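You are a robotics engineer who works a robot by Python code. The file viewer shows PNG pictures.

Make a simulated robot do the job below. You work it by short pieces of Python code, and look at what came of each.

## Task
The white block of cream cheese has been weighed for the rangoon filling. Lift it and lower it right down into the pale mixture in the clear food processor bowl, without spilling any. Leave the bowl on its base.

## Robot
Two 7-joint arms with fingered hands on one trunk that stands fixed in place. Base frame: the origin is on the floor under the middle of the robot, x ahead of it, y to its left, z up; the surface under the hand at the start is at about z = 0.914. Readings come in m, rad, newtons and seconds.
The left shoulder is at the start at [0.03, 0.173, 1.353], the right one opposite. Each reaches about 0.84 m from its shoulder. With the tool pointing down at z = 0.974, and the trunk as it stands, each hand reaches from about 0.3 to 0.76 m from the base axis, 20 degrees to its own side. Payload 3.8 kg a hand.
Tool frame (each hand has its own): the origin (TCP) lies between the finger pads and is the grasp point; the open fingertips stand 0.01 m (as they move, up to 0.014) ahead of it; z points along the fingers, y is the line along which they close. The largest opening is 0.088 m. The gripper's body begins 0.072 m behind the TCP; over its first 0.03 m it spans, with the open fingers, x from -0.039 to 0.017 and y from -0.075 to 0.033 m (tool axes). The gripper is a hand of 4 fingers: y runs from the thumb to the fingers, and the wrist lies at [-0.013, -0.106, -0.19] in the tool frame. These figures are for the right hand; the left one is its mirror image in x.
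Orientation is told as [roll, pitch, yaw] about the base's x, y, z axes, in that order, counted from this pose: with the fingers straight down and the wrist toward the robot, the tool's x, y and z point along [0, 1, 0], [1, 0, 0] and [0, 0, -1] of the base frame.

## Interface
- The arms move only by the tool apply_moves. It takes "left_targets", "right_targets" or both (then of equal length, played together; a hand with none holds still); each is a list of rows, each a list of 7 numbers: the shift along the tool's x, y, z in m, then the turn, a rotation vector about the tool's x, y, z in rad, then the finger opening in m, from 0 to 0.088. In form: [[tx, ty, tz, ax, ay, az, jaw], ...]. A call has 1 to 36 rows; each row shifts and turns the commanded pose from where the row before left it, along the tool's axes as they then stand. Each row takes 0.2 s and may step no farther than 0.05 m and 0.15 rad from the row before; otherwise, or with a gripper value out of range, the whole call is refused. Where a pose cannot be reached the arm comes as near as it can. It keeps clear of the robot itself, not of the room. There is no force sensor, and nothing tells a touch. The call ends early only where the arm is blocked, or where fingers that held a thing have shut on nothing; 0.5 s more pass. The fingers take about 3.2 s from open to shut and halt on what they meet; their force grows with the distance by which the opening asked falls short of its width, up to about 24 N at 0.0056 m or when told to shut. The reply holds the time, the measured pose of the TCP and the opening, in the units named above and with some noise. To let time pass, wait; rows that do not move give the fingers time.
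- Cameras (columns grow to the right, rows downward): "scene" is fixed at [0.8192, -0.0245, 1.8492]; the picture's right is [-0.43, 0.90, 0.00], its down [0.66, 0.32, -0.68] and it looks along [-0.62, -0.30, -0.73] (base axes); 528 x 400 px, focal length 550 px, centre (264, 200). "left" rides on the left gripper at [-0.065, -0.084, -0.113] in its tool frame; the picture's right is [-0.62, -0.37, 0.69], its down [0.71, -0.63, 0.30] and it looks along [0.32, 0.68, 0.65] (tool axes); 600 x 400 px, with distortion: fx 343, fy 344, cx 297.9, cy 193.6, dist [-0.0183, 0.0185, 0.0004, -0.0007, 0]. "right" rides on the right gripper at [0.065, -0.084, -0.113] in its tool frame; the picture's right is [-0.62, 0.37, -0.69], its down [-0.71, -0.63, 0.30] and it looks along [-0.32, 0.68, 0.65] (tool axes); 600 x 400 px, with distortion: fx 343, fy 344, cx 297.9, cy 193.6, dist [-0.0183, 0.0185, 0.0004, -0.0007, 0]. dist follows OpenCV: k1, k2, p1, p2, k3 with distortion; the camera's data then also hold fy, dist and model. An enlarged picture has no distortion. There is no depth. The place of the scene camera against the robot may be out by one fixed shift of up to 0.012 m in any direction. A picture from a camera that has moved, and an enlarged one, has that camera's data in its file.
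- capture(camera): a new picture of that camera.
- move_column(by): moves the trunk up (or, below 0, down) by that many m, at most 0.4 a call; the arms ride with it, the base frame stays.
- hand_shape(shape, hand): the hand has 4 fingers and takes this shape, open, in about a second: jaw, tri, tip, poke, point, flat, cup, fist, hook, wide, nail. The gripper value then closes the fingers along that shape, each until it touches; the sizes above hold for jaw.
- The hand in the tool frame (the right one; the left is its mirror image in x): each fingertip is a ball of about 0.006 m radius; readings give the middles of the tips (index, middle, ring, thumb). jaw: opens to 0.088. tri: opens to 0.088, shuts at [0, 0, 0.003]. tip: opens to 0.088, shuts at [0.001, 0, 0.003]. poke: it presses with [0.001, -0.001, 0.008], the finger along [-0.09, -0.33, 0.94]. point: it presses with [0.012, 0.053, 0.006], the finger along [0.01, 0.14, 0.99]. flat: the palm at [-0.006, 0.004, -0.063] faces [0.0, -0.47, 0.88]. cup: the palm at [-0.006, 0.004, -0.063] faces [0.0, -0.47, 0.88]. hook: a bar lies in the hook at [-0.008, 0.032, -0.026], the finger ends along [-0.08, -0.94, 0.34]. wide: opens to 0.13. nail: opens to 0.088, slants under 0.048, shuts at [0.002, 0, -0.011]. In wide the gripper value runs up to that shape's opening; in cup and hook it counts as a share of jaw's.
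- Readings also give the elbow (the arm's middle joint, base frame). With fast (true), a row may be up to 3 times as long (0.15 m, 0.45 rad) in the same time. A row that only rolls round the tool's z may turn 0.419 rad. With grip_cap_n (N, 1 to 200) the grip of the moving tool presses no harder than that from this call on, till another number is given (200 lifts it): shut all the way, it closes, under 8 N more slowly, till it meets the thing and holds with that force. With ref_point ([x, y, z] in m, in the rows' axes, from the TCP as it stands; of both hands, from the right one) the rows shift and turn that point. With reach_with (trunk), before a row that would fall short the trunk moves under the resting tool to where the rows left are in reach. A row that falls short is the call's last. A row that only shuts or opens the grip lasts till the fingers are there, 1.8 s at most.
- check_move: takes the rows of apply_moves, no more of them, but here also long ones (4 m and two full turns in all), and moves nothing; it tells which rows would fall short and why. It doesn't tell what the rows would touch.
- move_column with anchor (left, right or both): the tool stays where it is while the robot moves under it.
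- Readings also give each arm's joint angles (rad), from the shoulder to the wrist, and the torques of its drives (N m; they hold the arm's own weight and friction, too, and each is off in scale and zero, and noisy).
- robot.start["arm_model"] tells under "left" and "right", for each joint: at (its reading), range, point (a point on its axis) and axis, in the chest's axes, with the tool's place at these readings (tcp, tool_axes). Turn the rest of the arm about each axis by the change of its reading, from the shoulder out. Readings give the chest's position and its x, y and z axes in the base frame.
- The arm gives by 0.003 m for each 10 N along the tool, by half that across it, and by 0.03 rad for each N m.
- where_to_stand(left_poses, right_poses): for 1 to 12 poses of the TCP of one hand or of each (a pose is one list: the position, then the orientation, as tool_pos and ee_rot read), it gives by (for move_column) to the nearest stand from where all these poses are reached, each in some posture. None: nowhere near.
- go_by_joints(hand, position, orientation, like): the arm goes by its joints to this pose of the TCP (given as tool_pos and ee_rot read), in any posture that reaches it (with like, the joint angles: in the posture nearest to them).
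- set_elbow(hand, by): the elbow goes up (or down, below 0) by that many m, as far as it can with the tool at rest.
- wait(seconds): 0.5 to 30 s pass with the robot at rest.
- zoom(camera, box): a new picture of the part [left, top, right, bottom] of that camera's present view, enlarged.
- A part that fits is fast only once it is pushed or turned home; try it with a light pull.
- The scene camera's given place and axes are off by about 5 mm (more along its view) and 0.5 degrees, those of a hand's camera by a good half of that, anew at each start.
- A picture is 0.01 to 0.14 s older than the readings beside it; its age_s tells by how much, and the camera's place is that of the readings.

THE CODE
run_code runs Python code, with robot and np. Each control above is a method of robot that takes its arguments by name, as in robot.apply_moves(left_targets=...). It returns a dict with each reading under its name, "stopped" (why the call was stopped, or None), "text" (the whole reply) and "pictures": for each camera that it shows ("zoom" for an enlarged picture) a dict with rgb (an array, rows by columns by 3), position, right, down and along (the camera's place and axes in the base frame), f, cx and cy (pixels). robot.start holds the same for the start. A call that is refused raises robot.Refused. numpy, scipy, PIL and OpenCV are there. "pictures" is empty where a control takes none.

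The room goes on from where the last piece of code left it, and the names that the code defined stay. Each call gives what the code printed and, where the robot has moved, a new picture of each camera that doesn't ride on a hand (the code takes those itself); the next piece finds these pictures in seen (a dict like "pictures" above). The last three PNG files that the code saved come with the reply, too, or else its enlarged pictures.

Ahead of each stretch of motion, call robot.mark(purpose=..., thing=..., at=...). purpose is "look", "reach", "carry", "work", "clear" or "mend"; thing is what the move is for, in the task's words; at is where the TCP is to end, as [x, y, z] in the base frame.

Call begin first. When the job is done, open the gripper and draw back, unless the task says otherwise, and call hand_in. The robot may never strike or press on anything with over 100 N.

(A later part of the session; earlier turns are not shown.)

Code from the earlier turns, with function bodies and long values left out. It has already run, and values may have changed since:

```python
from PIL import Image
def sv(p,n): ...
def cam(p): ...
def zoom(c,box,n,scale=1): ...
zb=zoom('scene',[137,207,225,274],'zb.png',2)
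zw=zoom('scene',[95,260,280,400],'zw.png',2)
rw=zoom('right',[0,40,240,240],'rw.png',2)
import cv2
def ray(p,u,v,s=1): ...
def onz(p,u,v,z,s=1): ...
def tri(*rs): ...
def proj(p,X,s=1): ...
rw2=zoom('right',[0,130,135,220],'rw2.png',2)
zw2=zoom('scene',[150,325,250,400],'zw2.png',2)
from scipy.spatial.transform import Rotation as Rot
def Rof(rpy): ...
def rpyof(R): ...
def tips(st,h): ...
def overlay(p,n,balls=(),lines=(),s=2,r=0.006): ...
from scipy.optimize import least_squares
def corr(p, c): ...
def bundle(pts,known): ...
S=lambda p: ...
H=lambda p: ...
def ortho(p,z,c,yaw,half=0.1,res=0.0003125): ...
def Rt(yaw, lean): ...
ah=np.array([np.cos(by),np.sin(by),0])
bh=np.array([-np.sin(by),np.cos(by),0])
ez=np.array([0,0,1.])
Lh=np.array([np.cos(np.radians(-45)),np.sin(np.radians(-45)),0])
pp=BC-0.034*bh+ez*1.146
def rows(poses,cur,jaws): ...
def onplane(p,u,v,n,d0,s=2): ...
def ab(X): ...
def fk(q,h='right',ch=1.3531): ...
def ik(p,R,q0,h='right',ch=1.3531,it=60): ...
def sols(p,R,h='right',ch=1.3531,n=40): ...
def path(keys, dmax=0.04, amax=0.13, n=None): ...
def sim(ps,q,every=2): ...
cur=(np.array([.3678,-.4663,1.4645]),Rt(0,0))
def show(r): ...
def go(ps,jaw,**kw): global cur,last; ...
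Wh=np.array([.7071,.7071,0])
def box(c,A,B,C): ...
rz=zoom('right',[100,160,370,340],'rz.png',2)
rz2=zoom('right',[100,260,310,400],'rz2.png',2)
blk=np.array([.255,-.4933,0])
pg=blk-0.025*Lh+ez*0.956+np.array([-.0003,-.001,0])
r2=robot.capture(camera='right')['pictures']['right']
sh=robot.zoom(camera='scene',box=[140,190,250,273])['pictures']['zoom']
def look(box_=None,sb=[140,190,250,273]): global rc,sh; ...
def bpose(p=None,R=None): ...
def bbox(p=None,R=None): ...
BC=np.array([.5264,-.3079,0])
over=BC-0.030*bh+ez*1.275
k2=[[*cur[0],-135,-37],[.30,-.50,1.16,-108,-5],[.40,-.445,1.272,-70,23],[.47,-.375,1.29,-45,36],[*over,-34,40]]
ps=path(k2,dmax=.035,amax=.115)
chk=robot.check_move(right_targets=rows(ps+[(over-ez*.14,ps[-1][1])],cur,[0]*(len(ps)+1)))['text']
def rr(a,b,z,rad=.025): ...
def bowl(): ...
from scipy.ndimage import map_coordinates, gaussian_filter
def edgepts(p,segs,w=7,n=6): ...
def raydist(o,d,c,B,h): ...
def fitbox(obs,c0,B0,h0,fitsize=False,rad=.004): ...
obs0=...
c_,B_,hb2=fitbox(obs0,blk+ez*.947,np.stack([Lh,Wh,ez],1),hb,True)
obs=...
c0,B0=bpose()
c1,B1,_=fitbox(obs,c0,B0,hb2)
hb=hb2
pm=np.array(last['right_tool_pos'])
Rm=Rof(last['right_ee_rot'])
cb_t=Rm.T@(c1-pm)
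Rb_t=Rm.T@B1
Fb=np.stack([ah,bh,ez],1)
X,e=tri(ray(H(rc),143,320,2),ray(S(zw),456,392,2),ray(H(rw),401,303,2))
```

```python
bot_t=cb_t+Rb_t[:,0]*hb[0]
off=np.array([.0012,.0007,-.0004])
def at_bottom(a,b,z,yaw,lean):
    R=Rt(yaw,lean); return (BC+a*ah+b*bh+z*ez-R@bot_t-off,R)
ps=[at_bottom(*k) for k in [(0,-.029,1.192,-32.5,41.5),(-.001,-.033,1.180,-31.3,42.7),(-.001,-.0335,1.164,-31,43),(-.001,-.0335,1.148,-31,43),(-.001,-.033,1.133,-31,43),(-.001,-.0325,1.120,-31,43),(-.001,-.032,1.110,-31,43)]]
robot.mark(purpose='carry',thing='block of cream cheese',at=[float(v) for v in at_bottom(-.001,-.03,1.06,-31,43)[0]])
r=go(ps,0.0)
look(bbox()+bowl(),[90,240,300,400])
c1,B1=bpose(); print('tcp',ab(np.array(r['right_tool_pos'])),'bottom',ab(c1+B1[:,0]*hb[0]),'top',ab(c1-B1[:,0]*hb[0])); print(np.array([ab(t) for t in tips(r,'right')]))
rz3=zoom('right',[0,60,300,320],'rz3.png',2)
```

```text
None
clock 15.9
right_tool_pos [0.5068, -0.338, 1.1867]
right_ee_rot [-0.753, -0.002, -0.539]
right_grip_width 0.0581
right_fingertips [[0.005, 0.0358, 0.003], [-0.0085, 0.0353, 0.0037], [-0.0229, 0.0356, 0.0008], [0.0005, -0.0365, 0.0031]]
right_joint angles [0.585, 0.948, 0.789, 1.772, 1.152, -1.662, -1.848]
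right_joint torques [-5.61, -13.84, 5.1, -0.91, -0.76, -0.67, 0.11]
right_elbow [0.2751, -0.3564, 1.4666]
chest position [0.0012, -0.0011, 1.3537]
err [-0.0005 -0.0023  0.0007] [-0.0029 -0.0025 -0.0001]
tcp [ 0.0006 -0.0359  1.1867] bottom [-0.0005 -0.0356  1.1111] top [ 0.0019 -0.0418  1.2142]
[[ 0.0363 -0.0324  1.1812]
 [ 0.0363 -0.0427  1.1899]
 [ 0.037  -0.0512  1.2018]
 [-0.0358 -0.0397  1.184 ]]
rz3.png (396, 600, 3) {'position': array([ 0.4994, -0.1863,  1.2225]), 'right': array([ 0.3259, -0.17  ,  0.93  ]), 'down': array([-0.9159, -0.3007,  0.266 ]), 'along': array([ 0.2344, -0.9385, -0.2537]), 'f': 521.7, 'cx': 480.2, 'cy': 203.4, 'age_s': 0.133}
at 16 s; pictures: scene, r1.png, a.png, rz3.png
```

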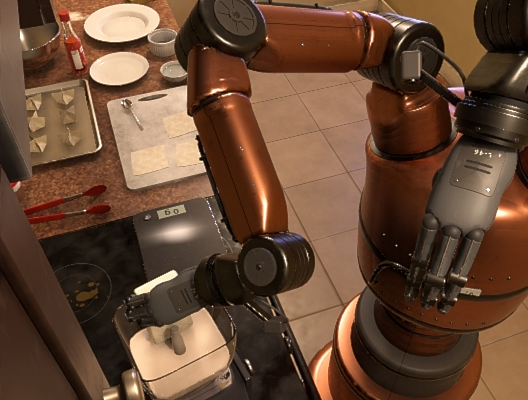

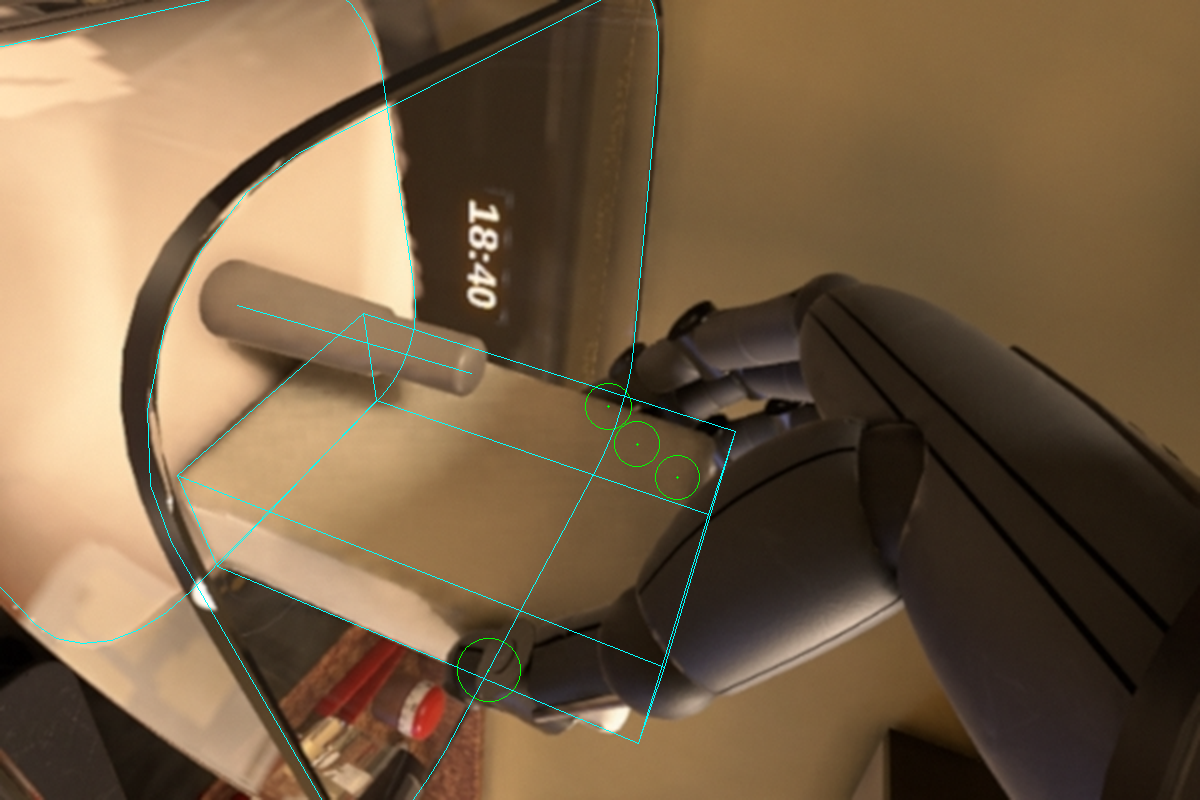

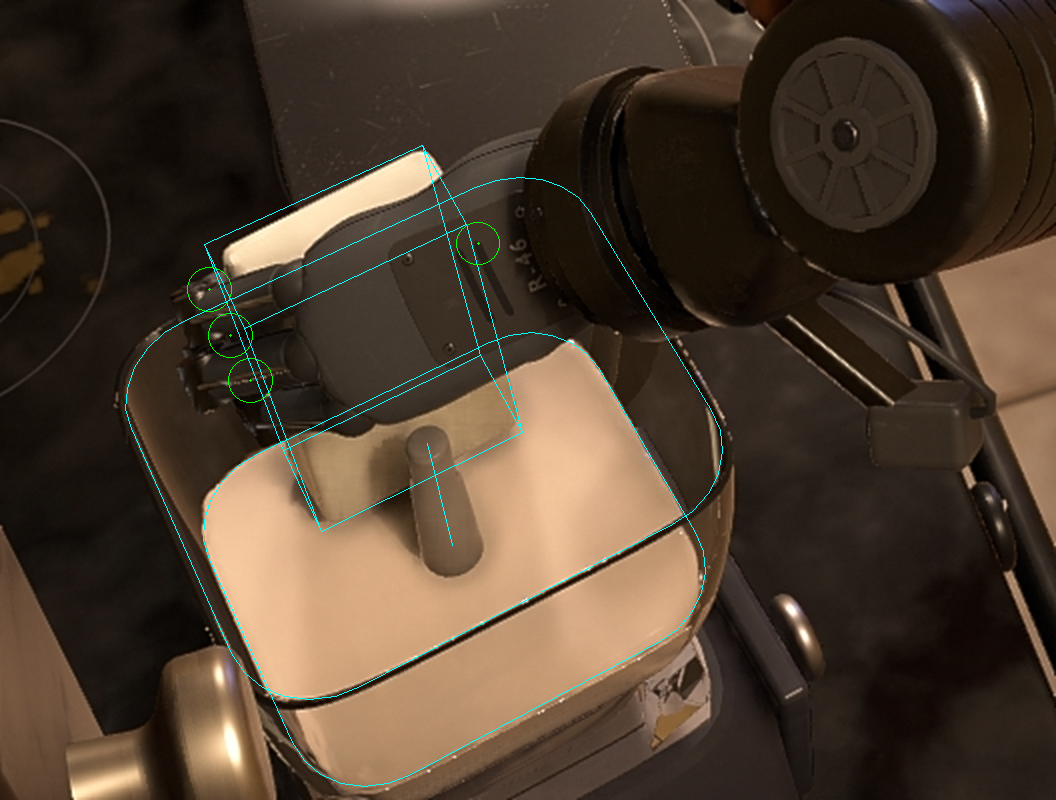

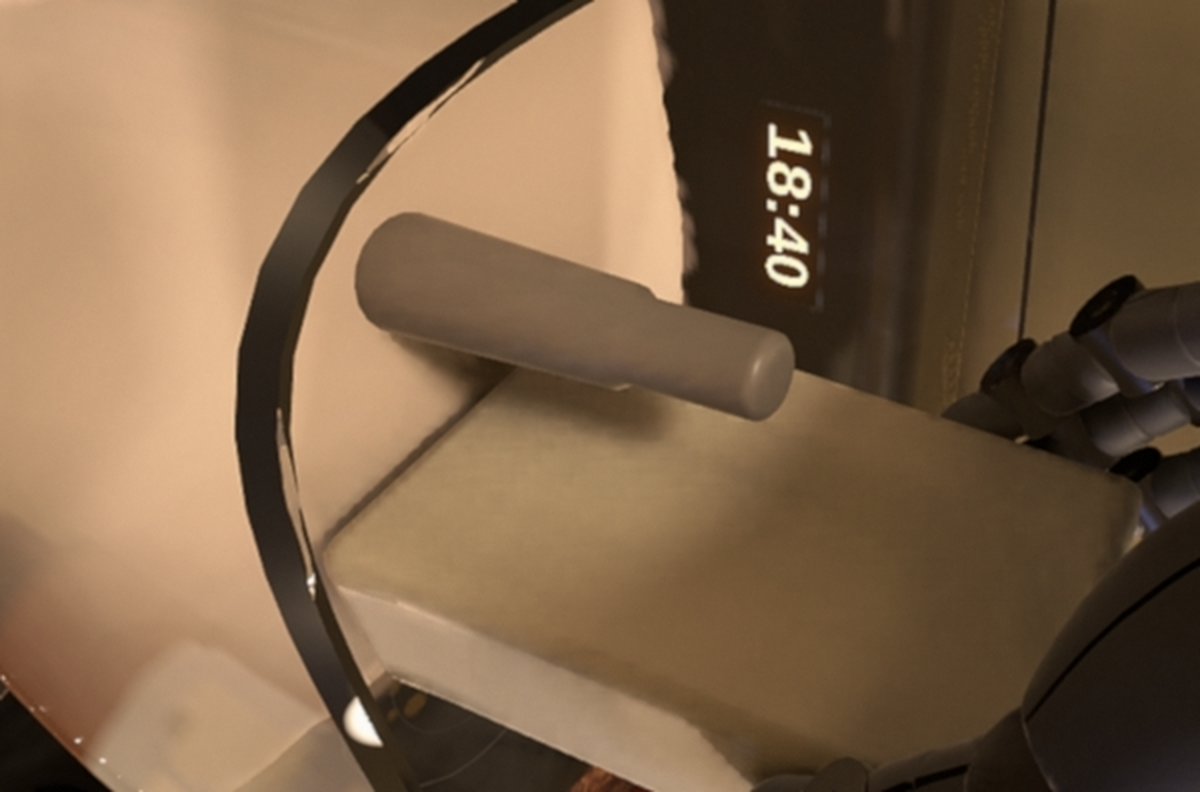

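```python
off=np.zeros(3)
ps=[at_bottom(-.0015,b,z,-31,43) for b,z in [(-.0323,1.104),(-.0315,1.098),(-.031,1.092),(-.0305,1.086),(-.030,1.080)]]
rc_prev=rc
r=go(ps,0.0)
def rep():
    c1,B1=bpose(); print('tcp',ab(np.array(last['right_tool_pos'])),'bottom',ab(c1+B1[:,0]*hb[0]),'top',ab(c1-B1[:,0]*hb[0])); print(np.array([ab(t) for t in tips(last,'right')]))
look(bbox()+bowl(),[90,240,300,400]); rep()
rz4=zoom('right',[0,60,300,320],'rz3.png',2)
```

```text
None
clock 17.4
right_tool_pos [0.5079, -0.3319, 1.1562]
right_ee_rot [-0.753, -0.001, -0.542]
right_grip_width 0.0579
right_fingertips [[0.0049, 0.0344, 0.0032], [-0.0085, 0.0353, 0.0037], [-0.0233, 0.0365, 0.0002], [0.0005, -0.0365, 0.0031]]
right_joint angles [0.581, 1.014, 0.766, 1.756, 1.107, -1.663, -1.813]
right_joint torques [-5.02, -13.17, 4.55, -0.96, -0.72, -0.79, 0.16]
right_elbow [0.2867, -0.3542, 1.4477]
chest position [0.0015, -0.0009, 1.3517]
err [-0.0013  0.0011  0.0006] [-0.0001 -0.0025  0.0014]
tcp [-0.0019 -0.0302  1.1562] bottom [-0.0031 -0.0299  1.0806] top [-0.0006 -0.0361  1.1837]
[[ 0.0324 -0.0271  1.1505]
 [ 0.0338 -0.0371  1.1593]
 [ 0.0354 -0.0455  1.172 ]
 [-0.0383 -0.0339  1.1536]]
rz3.png (396, 600, 3) {'position': array([ 0.5004, -0.1828,  1.1931]), 'right': array([ 0.327 , -0.1717,  0.9293]), 'down': array([-0.9155, -0.3015,  0.2664]), 'along': array([ 0.2344, -0.938 , -0.2557]), 'f': 521.7, 'cx': 480.2, 'cy': 203.4, 'age_s': 0.116}
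at 19 s; pictures: scene, r1.png, a.png, rz3.png
```

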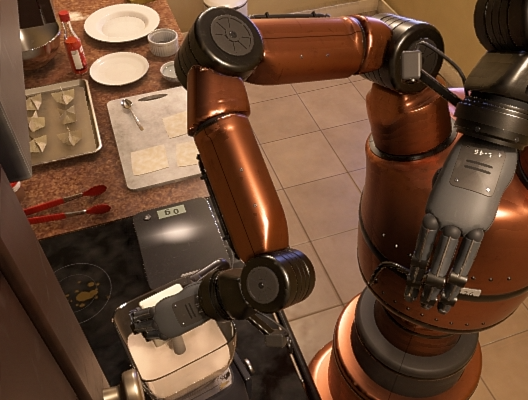

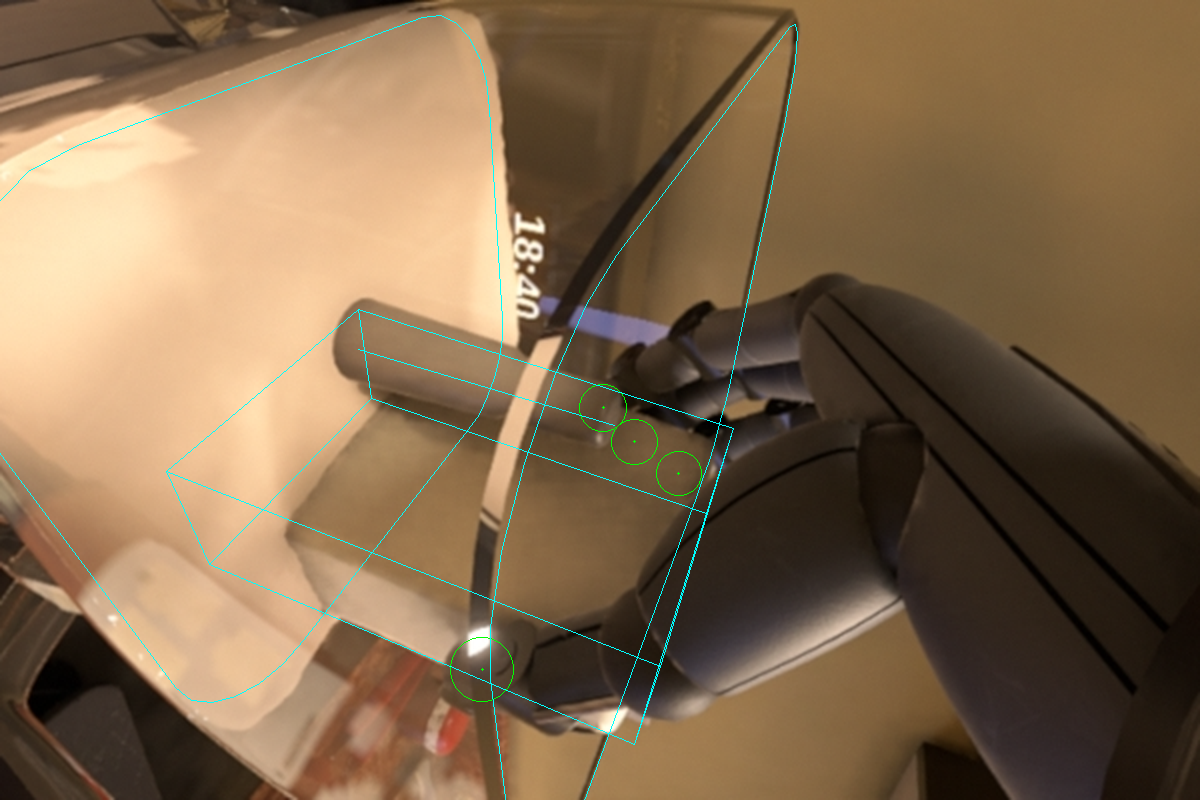

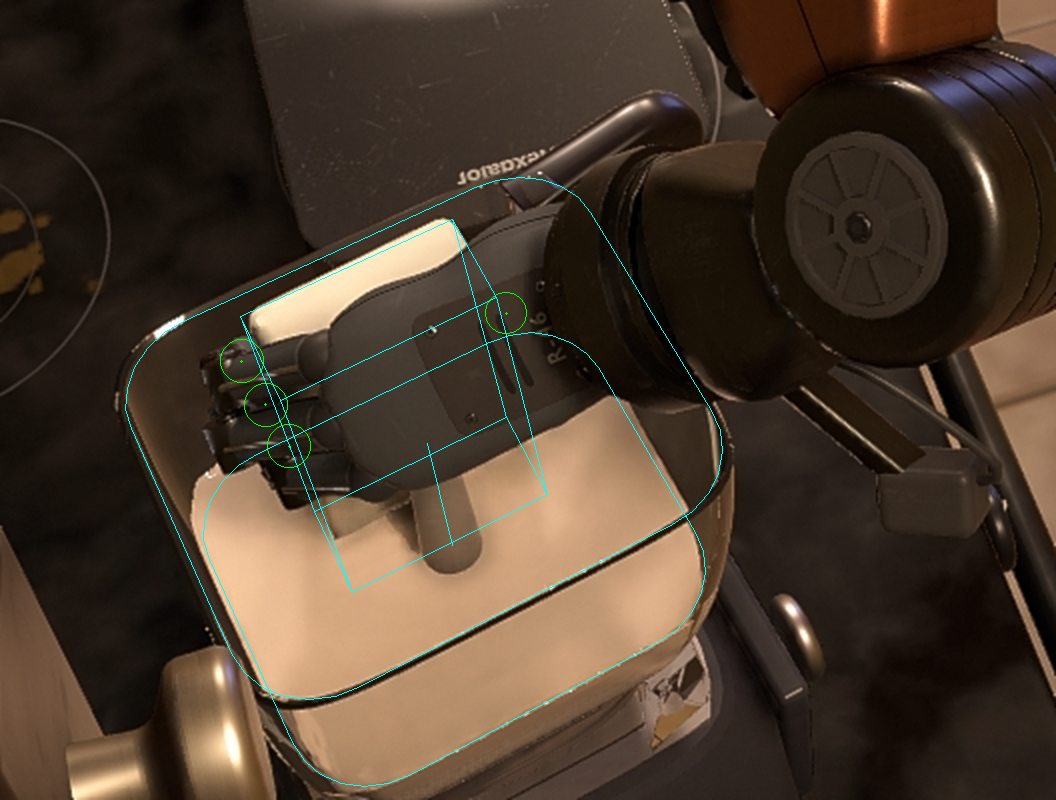

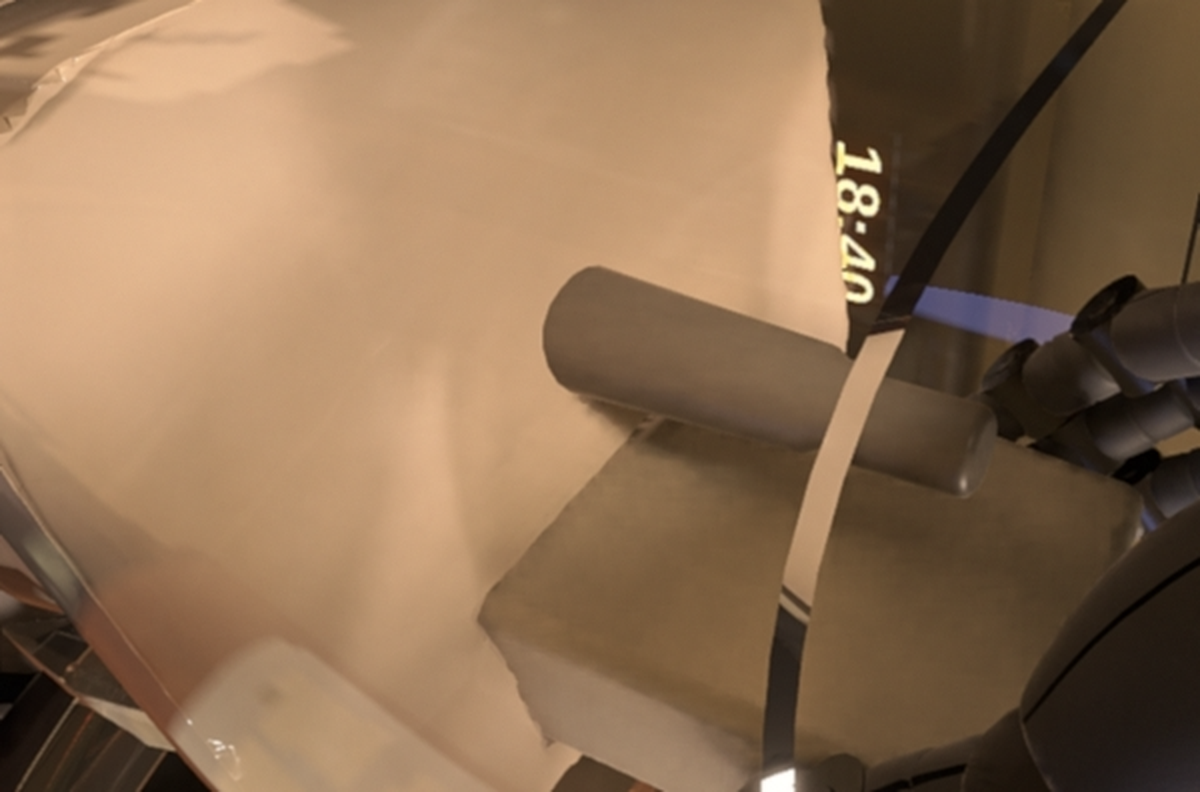

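```python
def blockshift(pa,pb,wins={'topcorner':(335,205,368,240),'thumbcorner':(282,342,322,372),'backedge':(190,312,215,335),'index':(300,168,335,205)}):
    A=cv2.cvtColor(np.asarray(pa['rgb']).astype('uint8'),cv2.COLOR_RGB2GRAY);B=cv2.cvtColor(np.asarray(pb['rgb']).astype('uint8'),cv2.COLOR_RGB2GRAY)
    A=cv2.resize(A,None,fx=4,fy=4,interpolation=cv2.INTER_CUBIC);B=cv2.resize(B,None,fx=4,fy=4,interpolation=cv2.INTER_CUBIC)
    for n,(l,t,r_,b) in wins.items():
        m=cv2.matchTemplate(B[4*t-40:4*b+40,4*l-40:4*r_+40],A[4*t:4*b,4*l:4*r_],cv2.TM_CCOEFF_NORMED); _,mx,_,loc=cv2.minMaxLoc(m)
        print(n,(loc[0]-40)/4,(loc[1]-40)/4,round(mx,2))
blockshift(rc_prev,rc); rc_prev=rc
r=go([at_bottom(-.001,b,z,-31,43) for b,z in [(-.030,1.076),(-.0298,1.072),(-.0296,1.069)]],0.0)
look(bbox()+bowl(),[90,240,300,400]); rep(); blockshift(rc_prev,rc)
```

```text
topcorner 0.25 0.0 0.97
thumbcorner -1.0 0.5 0.96
backedge 3.5 2.75 0.99
index 1.0 -0.5 0.86
None
clock 19.7
right_tool_pos [0.5083, -0.3326, 1.1495]
right_ee_rot [-0.753, -0.004, -0.543]
right_grip_width 0.0593
right_fingertips [[0.0039, 0.036, 0.0032], [-0.0099, 0.0348, 0.0028], [-0.0232, 0.0352, 0.0], [-0.0015, -0.0372, 0.0029]]
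right_joint angles [0.578, 1.033, 0.752, 1.745, 1.094, -1.658, -1.801]
right_joint torques [-5.23, -9.83, 3.46, 0.34, 0.38, -0.08, 0.1]
right_elbow [0.2862, -0.3508, 1.4363]
chest position [0.0012, -0.0008, 1.3518]
err [-0.0015  0.0004  0.0049] [-0.0016 -0.0025  0.0042]
tcp [-0.0012 -0.0306  1.1495] bottom [-0.0021 -0.0303  1.0739] top [ 0.     -0.0364  1.177 ]
[[ 0.0347 -0.0281  1.1446]
 [ 0.034  -0.038   1.1544]
 [ 0.0348 -0.0457  1.1655]
 [-0.0382 -0.0355  1.1483]]
topcorner 0.75 1.25 0.93
thumbcorner 1.0 -0.5 0.86
backedge 5.0 -0.5 1.0
index -10.0 -7.5 0.56
at 20 s; pictures: scene, r1.png, a.png
```

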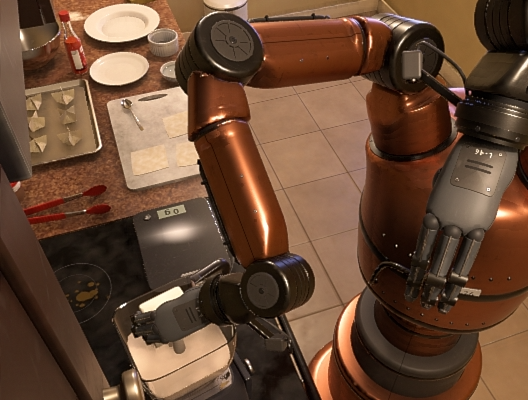

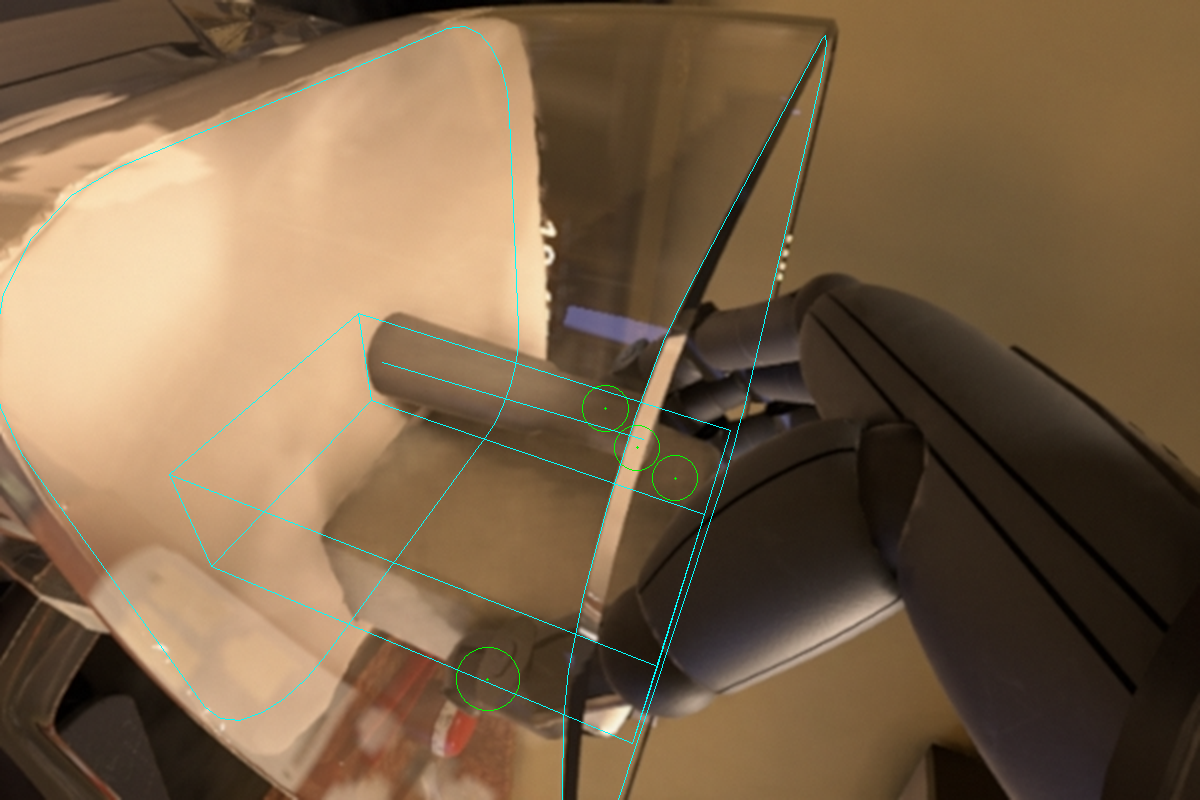

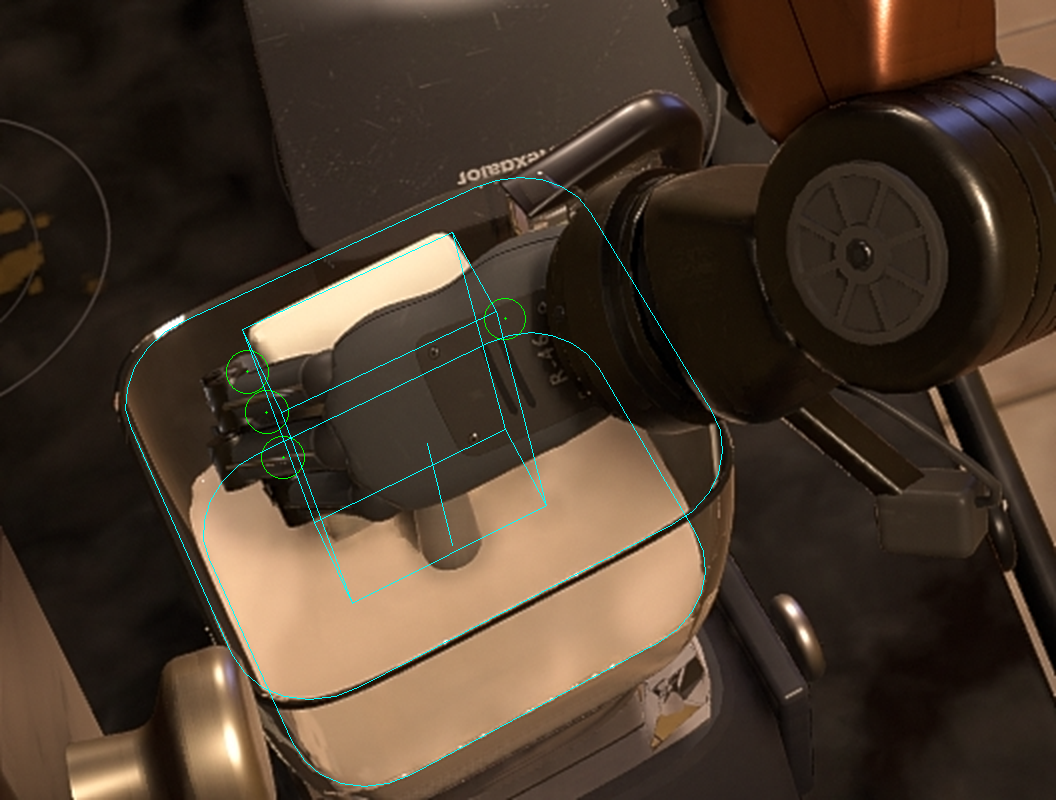

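```python
q=np.array(last['right_joint angles']); pc,Rc,Ps,As=fk(q)
dt=np.array(last['right_joint torques'])-np.array([-5.02,-13.17,4.55,-0.96,-0.72,-0.79,0.16])
Jv=np.cross(As,pc-ez*.07-Ps)
print('force',np.linalg.lstsq(Jv,-dt,rcond=None)[0])
z5=zoom('right',[0,0,240,160],'a.png',2)
z6=zoom('right',[0,220,240,400],'b.png',2)
z7=zoom('scene',[150,333,238,400],'c.png',2)
for n in ('a.png','b.png','c.png'):
    im=np.asarray(Image.open(n)); Image.fromarray((255*(im/255.)**.65).astype('uint8')).save(n)
for b_ in (-.05,-.054,-.058):
    print(b_,[ab(onplane(H(rw2),*uv,bh,b_)) for uv in [(345,482),(358,575),(830,450),(838,546),(600,470),(600,512),(600,565)]])
    print(-b_,[ab(onplane(S(zw2),*uv,bh,-b_)) for uv in [(710,560),(738,700),(500,672),(500,760)]])
```

```text
force [ 1.4081 -2.056   5.3454]
a.png (396, 600, 3) {'position': array([ 0.5014, -0.1814,  1.1864]), 'right': array([ 0.323 , -0.1702,  0.931 ]), 'down': array([-0.9172, -0.2988,  0.2636]), 'along': array([ 0.2334, -0.939 , -0.2527]), 'f': 846.3, 'cx': 739.4, 'cy': 478.3, 'age_s': 0.137}
b.png (396, 600, 3) {'position': array([ 0.5014, -0.1814,  1.1864]), 'right': array([ 0.323 , -0.1702,  0.931 ]), 'down': array([-0.9172, -0.2988,  0.2636]), 'along': array([ 0.2334, -0.939 , -0.2527]), 'f': 753.2, 'cx': 691.0, 'cy': -57.8, 'age_s': 0.137}
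c.png (400, 528, 3) {'position': array([ 0.8192, -0.0245,  1.8492]), 'right': array([-0.4343,  0.9008,  0.    ]), 'down': array([ 0.6574,  0.3169, -0.6836]), 'along': array([-0.6158, -0.2969, -0.7298]), 'f': 3280.6, 'cx': 681.9, 'cy': -794.0, 'age_s': 0.108}
-0.05 [array([-0.0383, -0.05  ,  1.0693]), array([-0.0289, -0.05  ,  1.0211]), array([ 0.0268, -0.05  ,  1.0641]), array([ 0.0437, -0.05  ,  1.0075]), array([-0.0054, -0.05  ,  1.0643]), array([-0.0006, -0.05  ,  1.0423]), array([ 0.006 , -0.05  ,  1.0119])]
0.05 [array([-0.0328,  0.05  ,  1.0701]), array([-0.0338,  0.05  ,  1.0232]), array([-0.0005,  0.05  ,  1.0704]), array([0.0022, 0.05  , 1.0447])]
-0.054 [array([-0.0411, -0.054 ,  1.0818]), array([-0.0318, -0.054 ,  1.0348]), array([ 0.0225, -0.054 ,  1.0768]), array([ 0.0389, -0.054 ,  1.0215]), array([-0.0089, -0.054 ,  1.077 ]), array([-0.0043, -0.054 ,  1.0555]), array([ 0.0022, -0.054 ,  1.0258])]
0.054 [array([-0.0315,  0.054 ,  1.079 ]), array([-0.0324,  0.054 ,  1.0326]), array([0.0004, 0.054 , 1.0793]), array([0.0031, 0.054 , 1.0539])]
-0.058 [array([-0.0438, -0.058 ,  1.0943]), array([-0.0348, -0.058 ,  1.0485]), array([ 0.0181, -0.058 ,  1.0894]), array([ 0.0341, -0.058 ,  1.0356]), array([-0.0125, -0.058 ,  1.0896]), array([-0.0079, -0.058 ,  1.0687]), array([-0.0017, -0.058 ,  1.0398])]
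0.058 [array([-0.0301,  0.058 ,  1.0879]), array([-0.0311,  0.058 ,  1.042 ]), array([0.0014, 0.058 , 1.0882]), array([0.0041, 0.058 , 1.063 ])]
at 20 s; pictures: a.png, b.png, c.png
```

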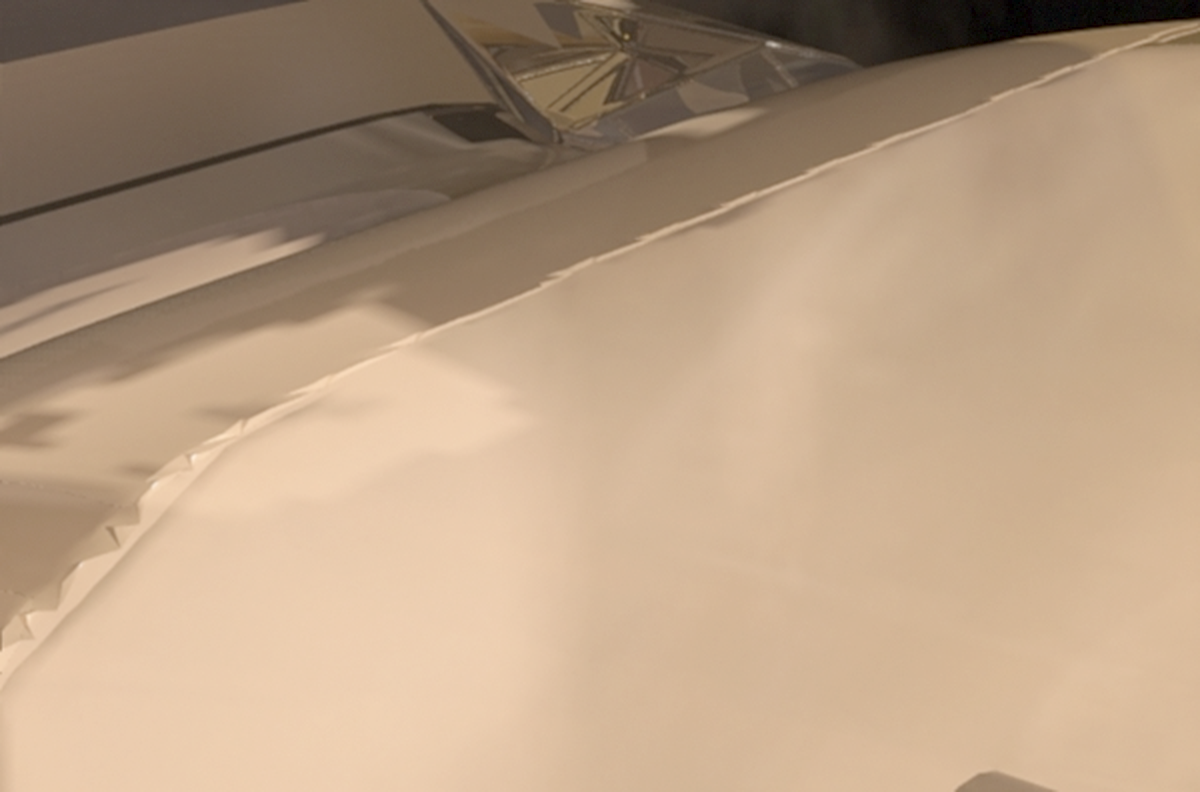

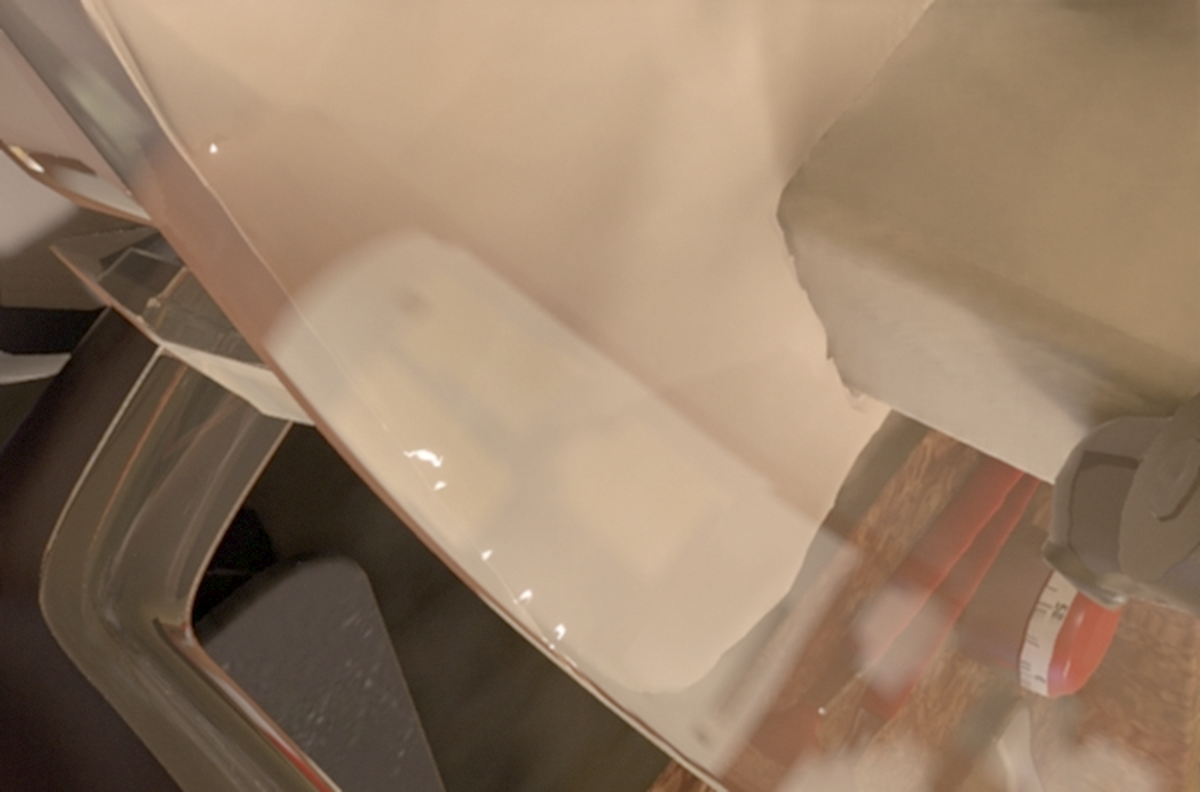

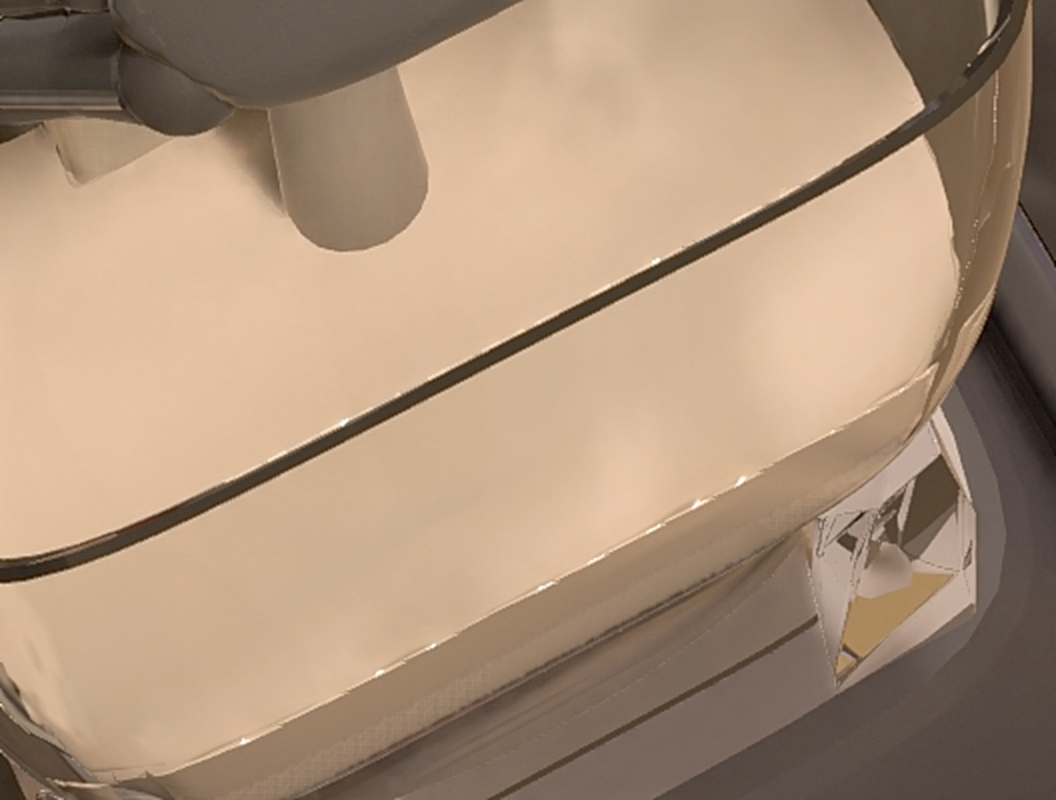

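```python
z8=zoom('right',[150,190,390,380],'a.png',2)
z9=zoom('scene',[125,280,213,357],'b.png',2)
A=np.asarray(rc_prev['rgb'])[190:390,120:380];B=np.asarray(rc['rgb'])[190:390,120:380]
im=cv2.resize(np.vstack([A,B]).astype('uint8'),None,fx=3,fy=3,interpolation=cv2.INTER_CUBIC); im=(255*(im/255.)**.7).astype('uint8')
im[::60,::3]=(0,255,255); im[::3,::60]=(0,255,255)
Image.fromarray(im).save('c.png')
```

```text
a.png (396, 600, 3) {'position': array([ 0.5014, -0.1814,  1.1864]), 'right': array([ 0.323 , -0.1702,  0.931 ]), 'down': array([-0.9172, -0.2988,  0.2636]), 'along': array([ 0.2334, -0.939 , -0.2527]), 'f': 713.6, 'cx': 357.9, 'cy': 7.4, 'age_s': 0.137}
b.png (400, 528, 3) {'position': array([ 0.8192, -0.0245,  1.8492]), 'right': array([-0.4343,  0.9008,  0.    ]), 'down': array([ 0.6574,  0.3169, -0.6836]), 'along': array([-0.6158, -0.2969, -0.7298]), 'f': 2854.5, 'cx': 757.5, 'cy': -415.6, 'age_s': 0.108}
at 20 s; pictures: a.png, b.png, c.png
```

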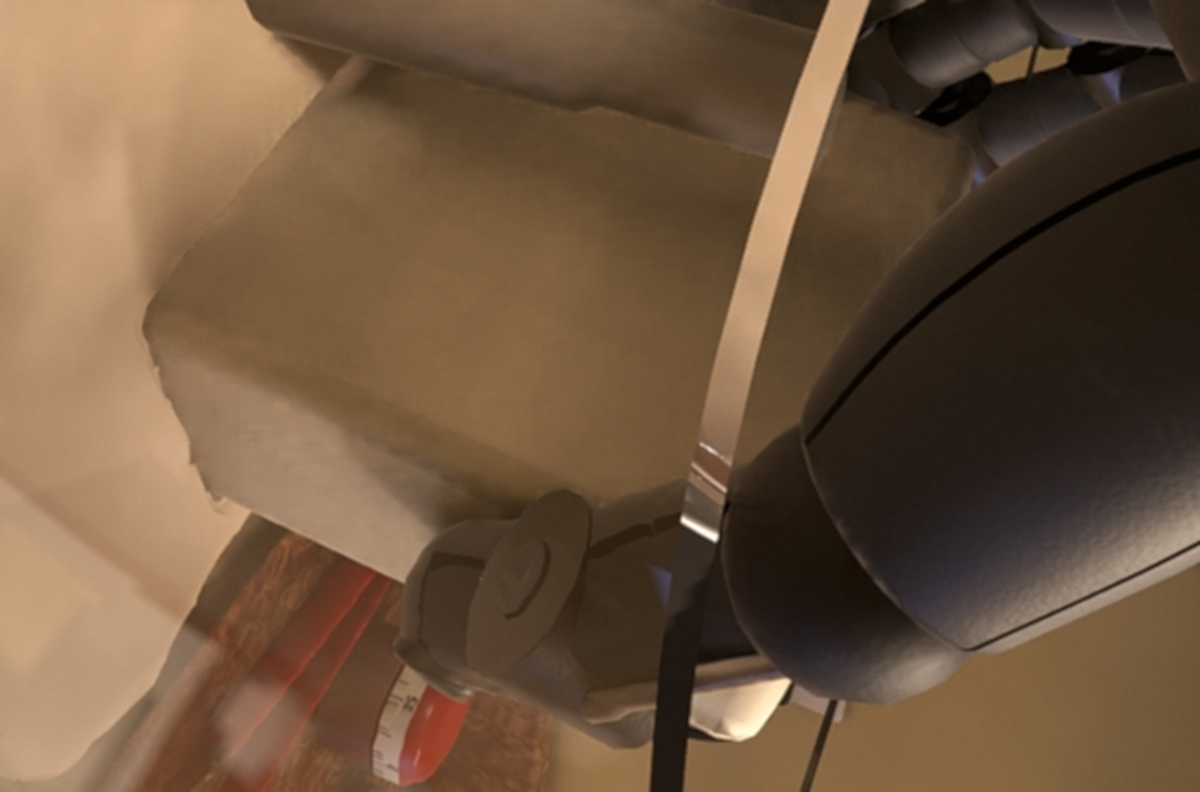

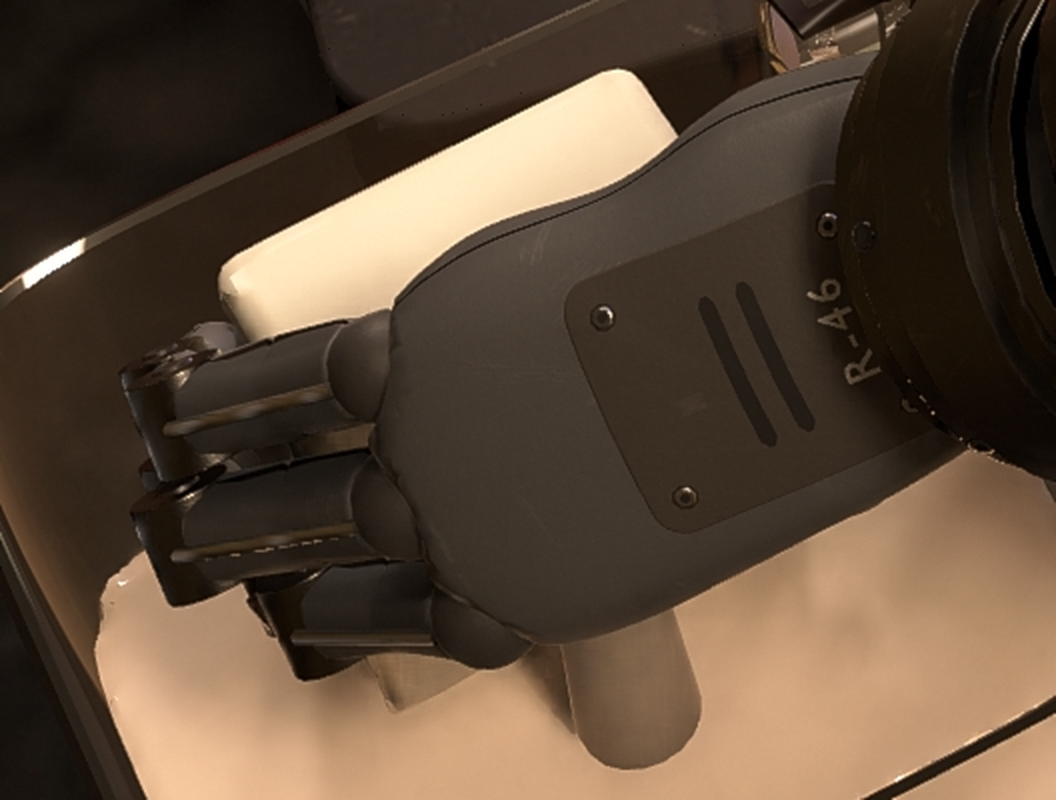

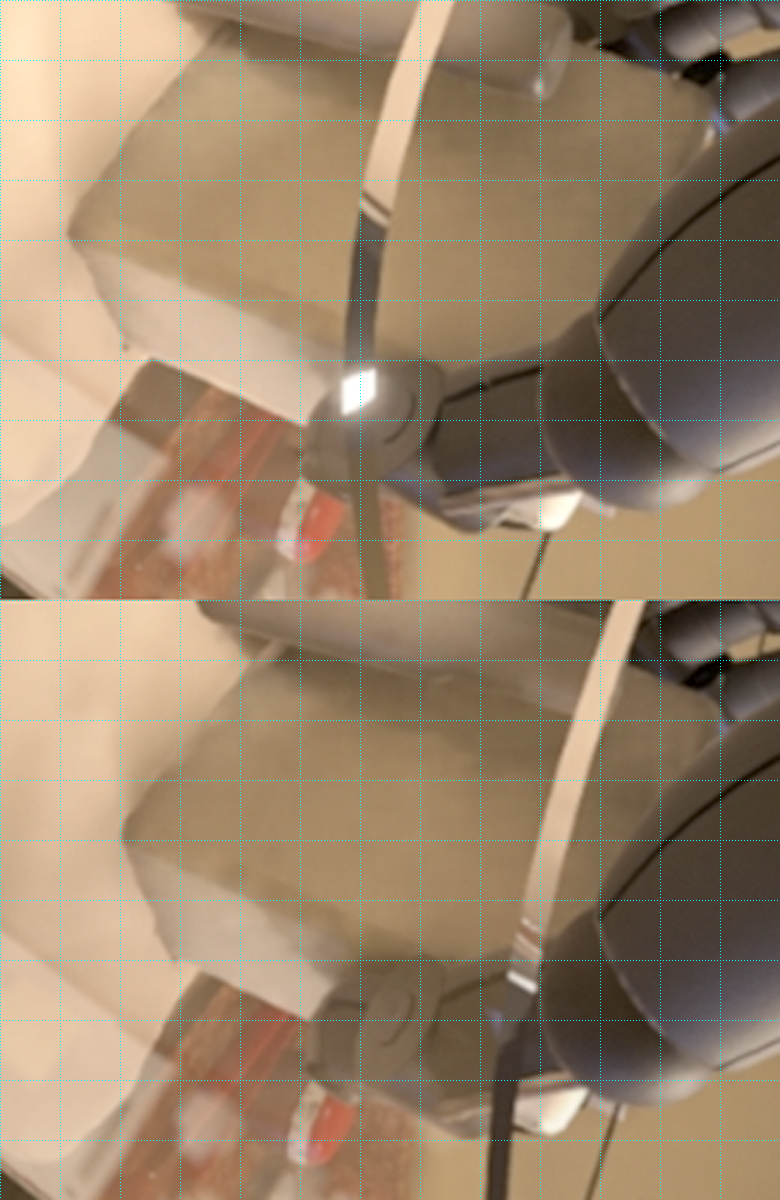

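```python
obs=[(H(z8),edgepts(z8,[((262,518),(395,579)),((865,100),(945,130)),((760,728),(785,688))])+[(735,741)]),
     (S(z9),edgepts(z9,[((245,253),(595,75)),((640,85),(672,127)),((222,295),(240,330))])+[(372,665),(386,700)])]
c0,B0=bpose(); c1,B1,_=fitbox(obs,c0,B0,hb-np.array([0,.001,0]))
print('centre',ab(c1),'bottom',ab(c1+B1[:,0]*hb[0]),'top',ab(c1-B1[:,0]*hb[0]));print(Fb.T@B1)
for z in (1.108,1.111):
    print(z,'waterline',[ab(onz(S(z9),*uv,z,2)) for uv in [(400,711),(480,672),(636,712)]],[ab(onz(H(z8),*uv,z,2)) for uv in [(150,305),(240,190),(320,92),(215,500)]])
```

```text
rms mm 0.6288167997716038 [-0.0006  0.0015 -0.0009 -0.0739 -0.1084 -0.0043  0.      0.      0.    ]
centre [-0.0024 -0.0325  1.1246] bottom [-0.0034 -0.0239  1.0737] top [-0.0015 -0.0412  1.1755]
[[-0.0184 -0.9984 -0.0533]
 [ 0.1673 -0.0556  0.9843]
 [-0.9857  0.0092  0.168 ]]
1.108 waterline [array([ 0.0291, -0.0168,  1.108 ]), array([ 0.017 , -0.0167,  1.108 ]), array([0.0006, 0.    , 1.108 ])] [array([-0.0292, -0.02  ,  1.108 ]), array([-0.0144, -0.0186,  1.108 ]), array([ 0.0005, -0.0177,  1.108 ]), array([-0.0296, -0.0541,  1.108 ])]
1.111 waterline [array([ 0.0293, -0.0151,  1.111 ]), array([ 0.0173, -0.015 ,  1.111 ]), array([0.0009, 0.0017, 1.111 ])] [array([-0.0316, -0.0157,  1.111 ]), array([-0.0174, -0.0144,  1.111 ]), array([-0.0031, -0.0135,  1.111 ]), array([-0.032 , -0.0485,  1.111 ])]
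at 20 s; pictures: none, as the robot has not moved
```

```python
p0=cur[0]+ez*.004; R_=cur[1]
robot.mark(purpose='clear',thing='block of cream cheese',at=[float(v) for v in p0])
r=go([(p0,R_),(p0,R_),(p0,R_)],0.075)
look(bowl(),[90,240,300,400]); rep()
```

```text
None
clock 21.5
right_tool_pos [0.5097, -0.3313, 1.1496]
right_ee_rot [-0.755, -0.001, -0.542]
right_grip_width 0.0739
right_fingertips [[0.0054, 0.0425, 0.0031], [-0.0097, 0.0439, 0.0029], [-0.0223, 0.0438, 0.0003], [0.0, -0.0443, 0.003]]
right_joint angles [0.576, 1.03, 0.75, 1.745, 1.1, -1.656, -1.805]
right_joint torques [-5.6, -12.23, 4.7, -0.83, -0.44, -0.56, 0.14]
right_elbow [0.284, -0.3533, 1.4396]
chest position [0.0012, -0.0009, 1.3517]
err [-0.0001  0.0017  0.001 ] [-0.0001 -0.0045  0.0014]
tcp [-0.0008 -0.0287  1.1496] bottom [-0.0019 -0.0286  1.074 ] top [ 0.0005 -0.0345  1.1771]
[[ 0.0416 -0.0247  1.1437]
 [ 0.0435 -0.0355  1.1542]
 [ 0.0438 -0.0429  1.1647]
 [-0.0449 -0.0331  1.1474]]
at 22 s; pictures: scene, r1.png, a.png
```

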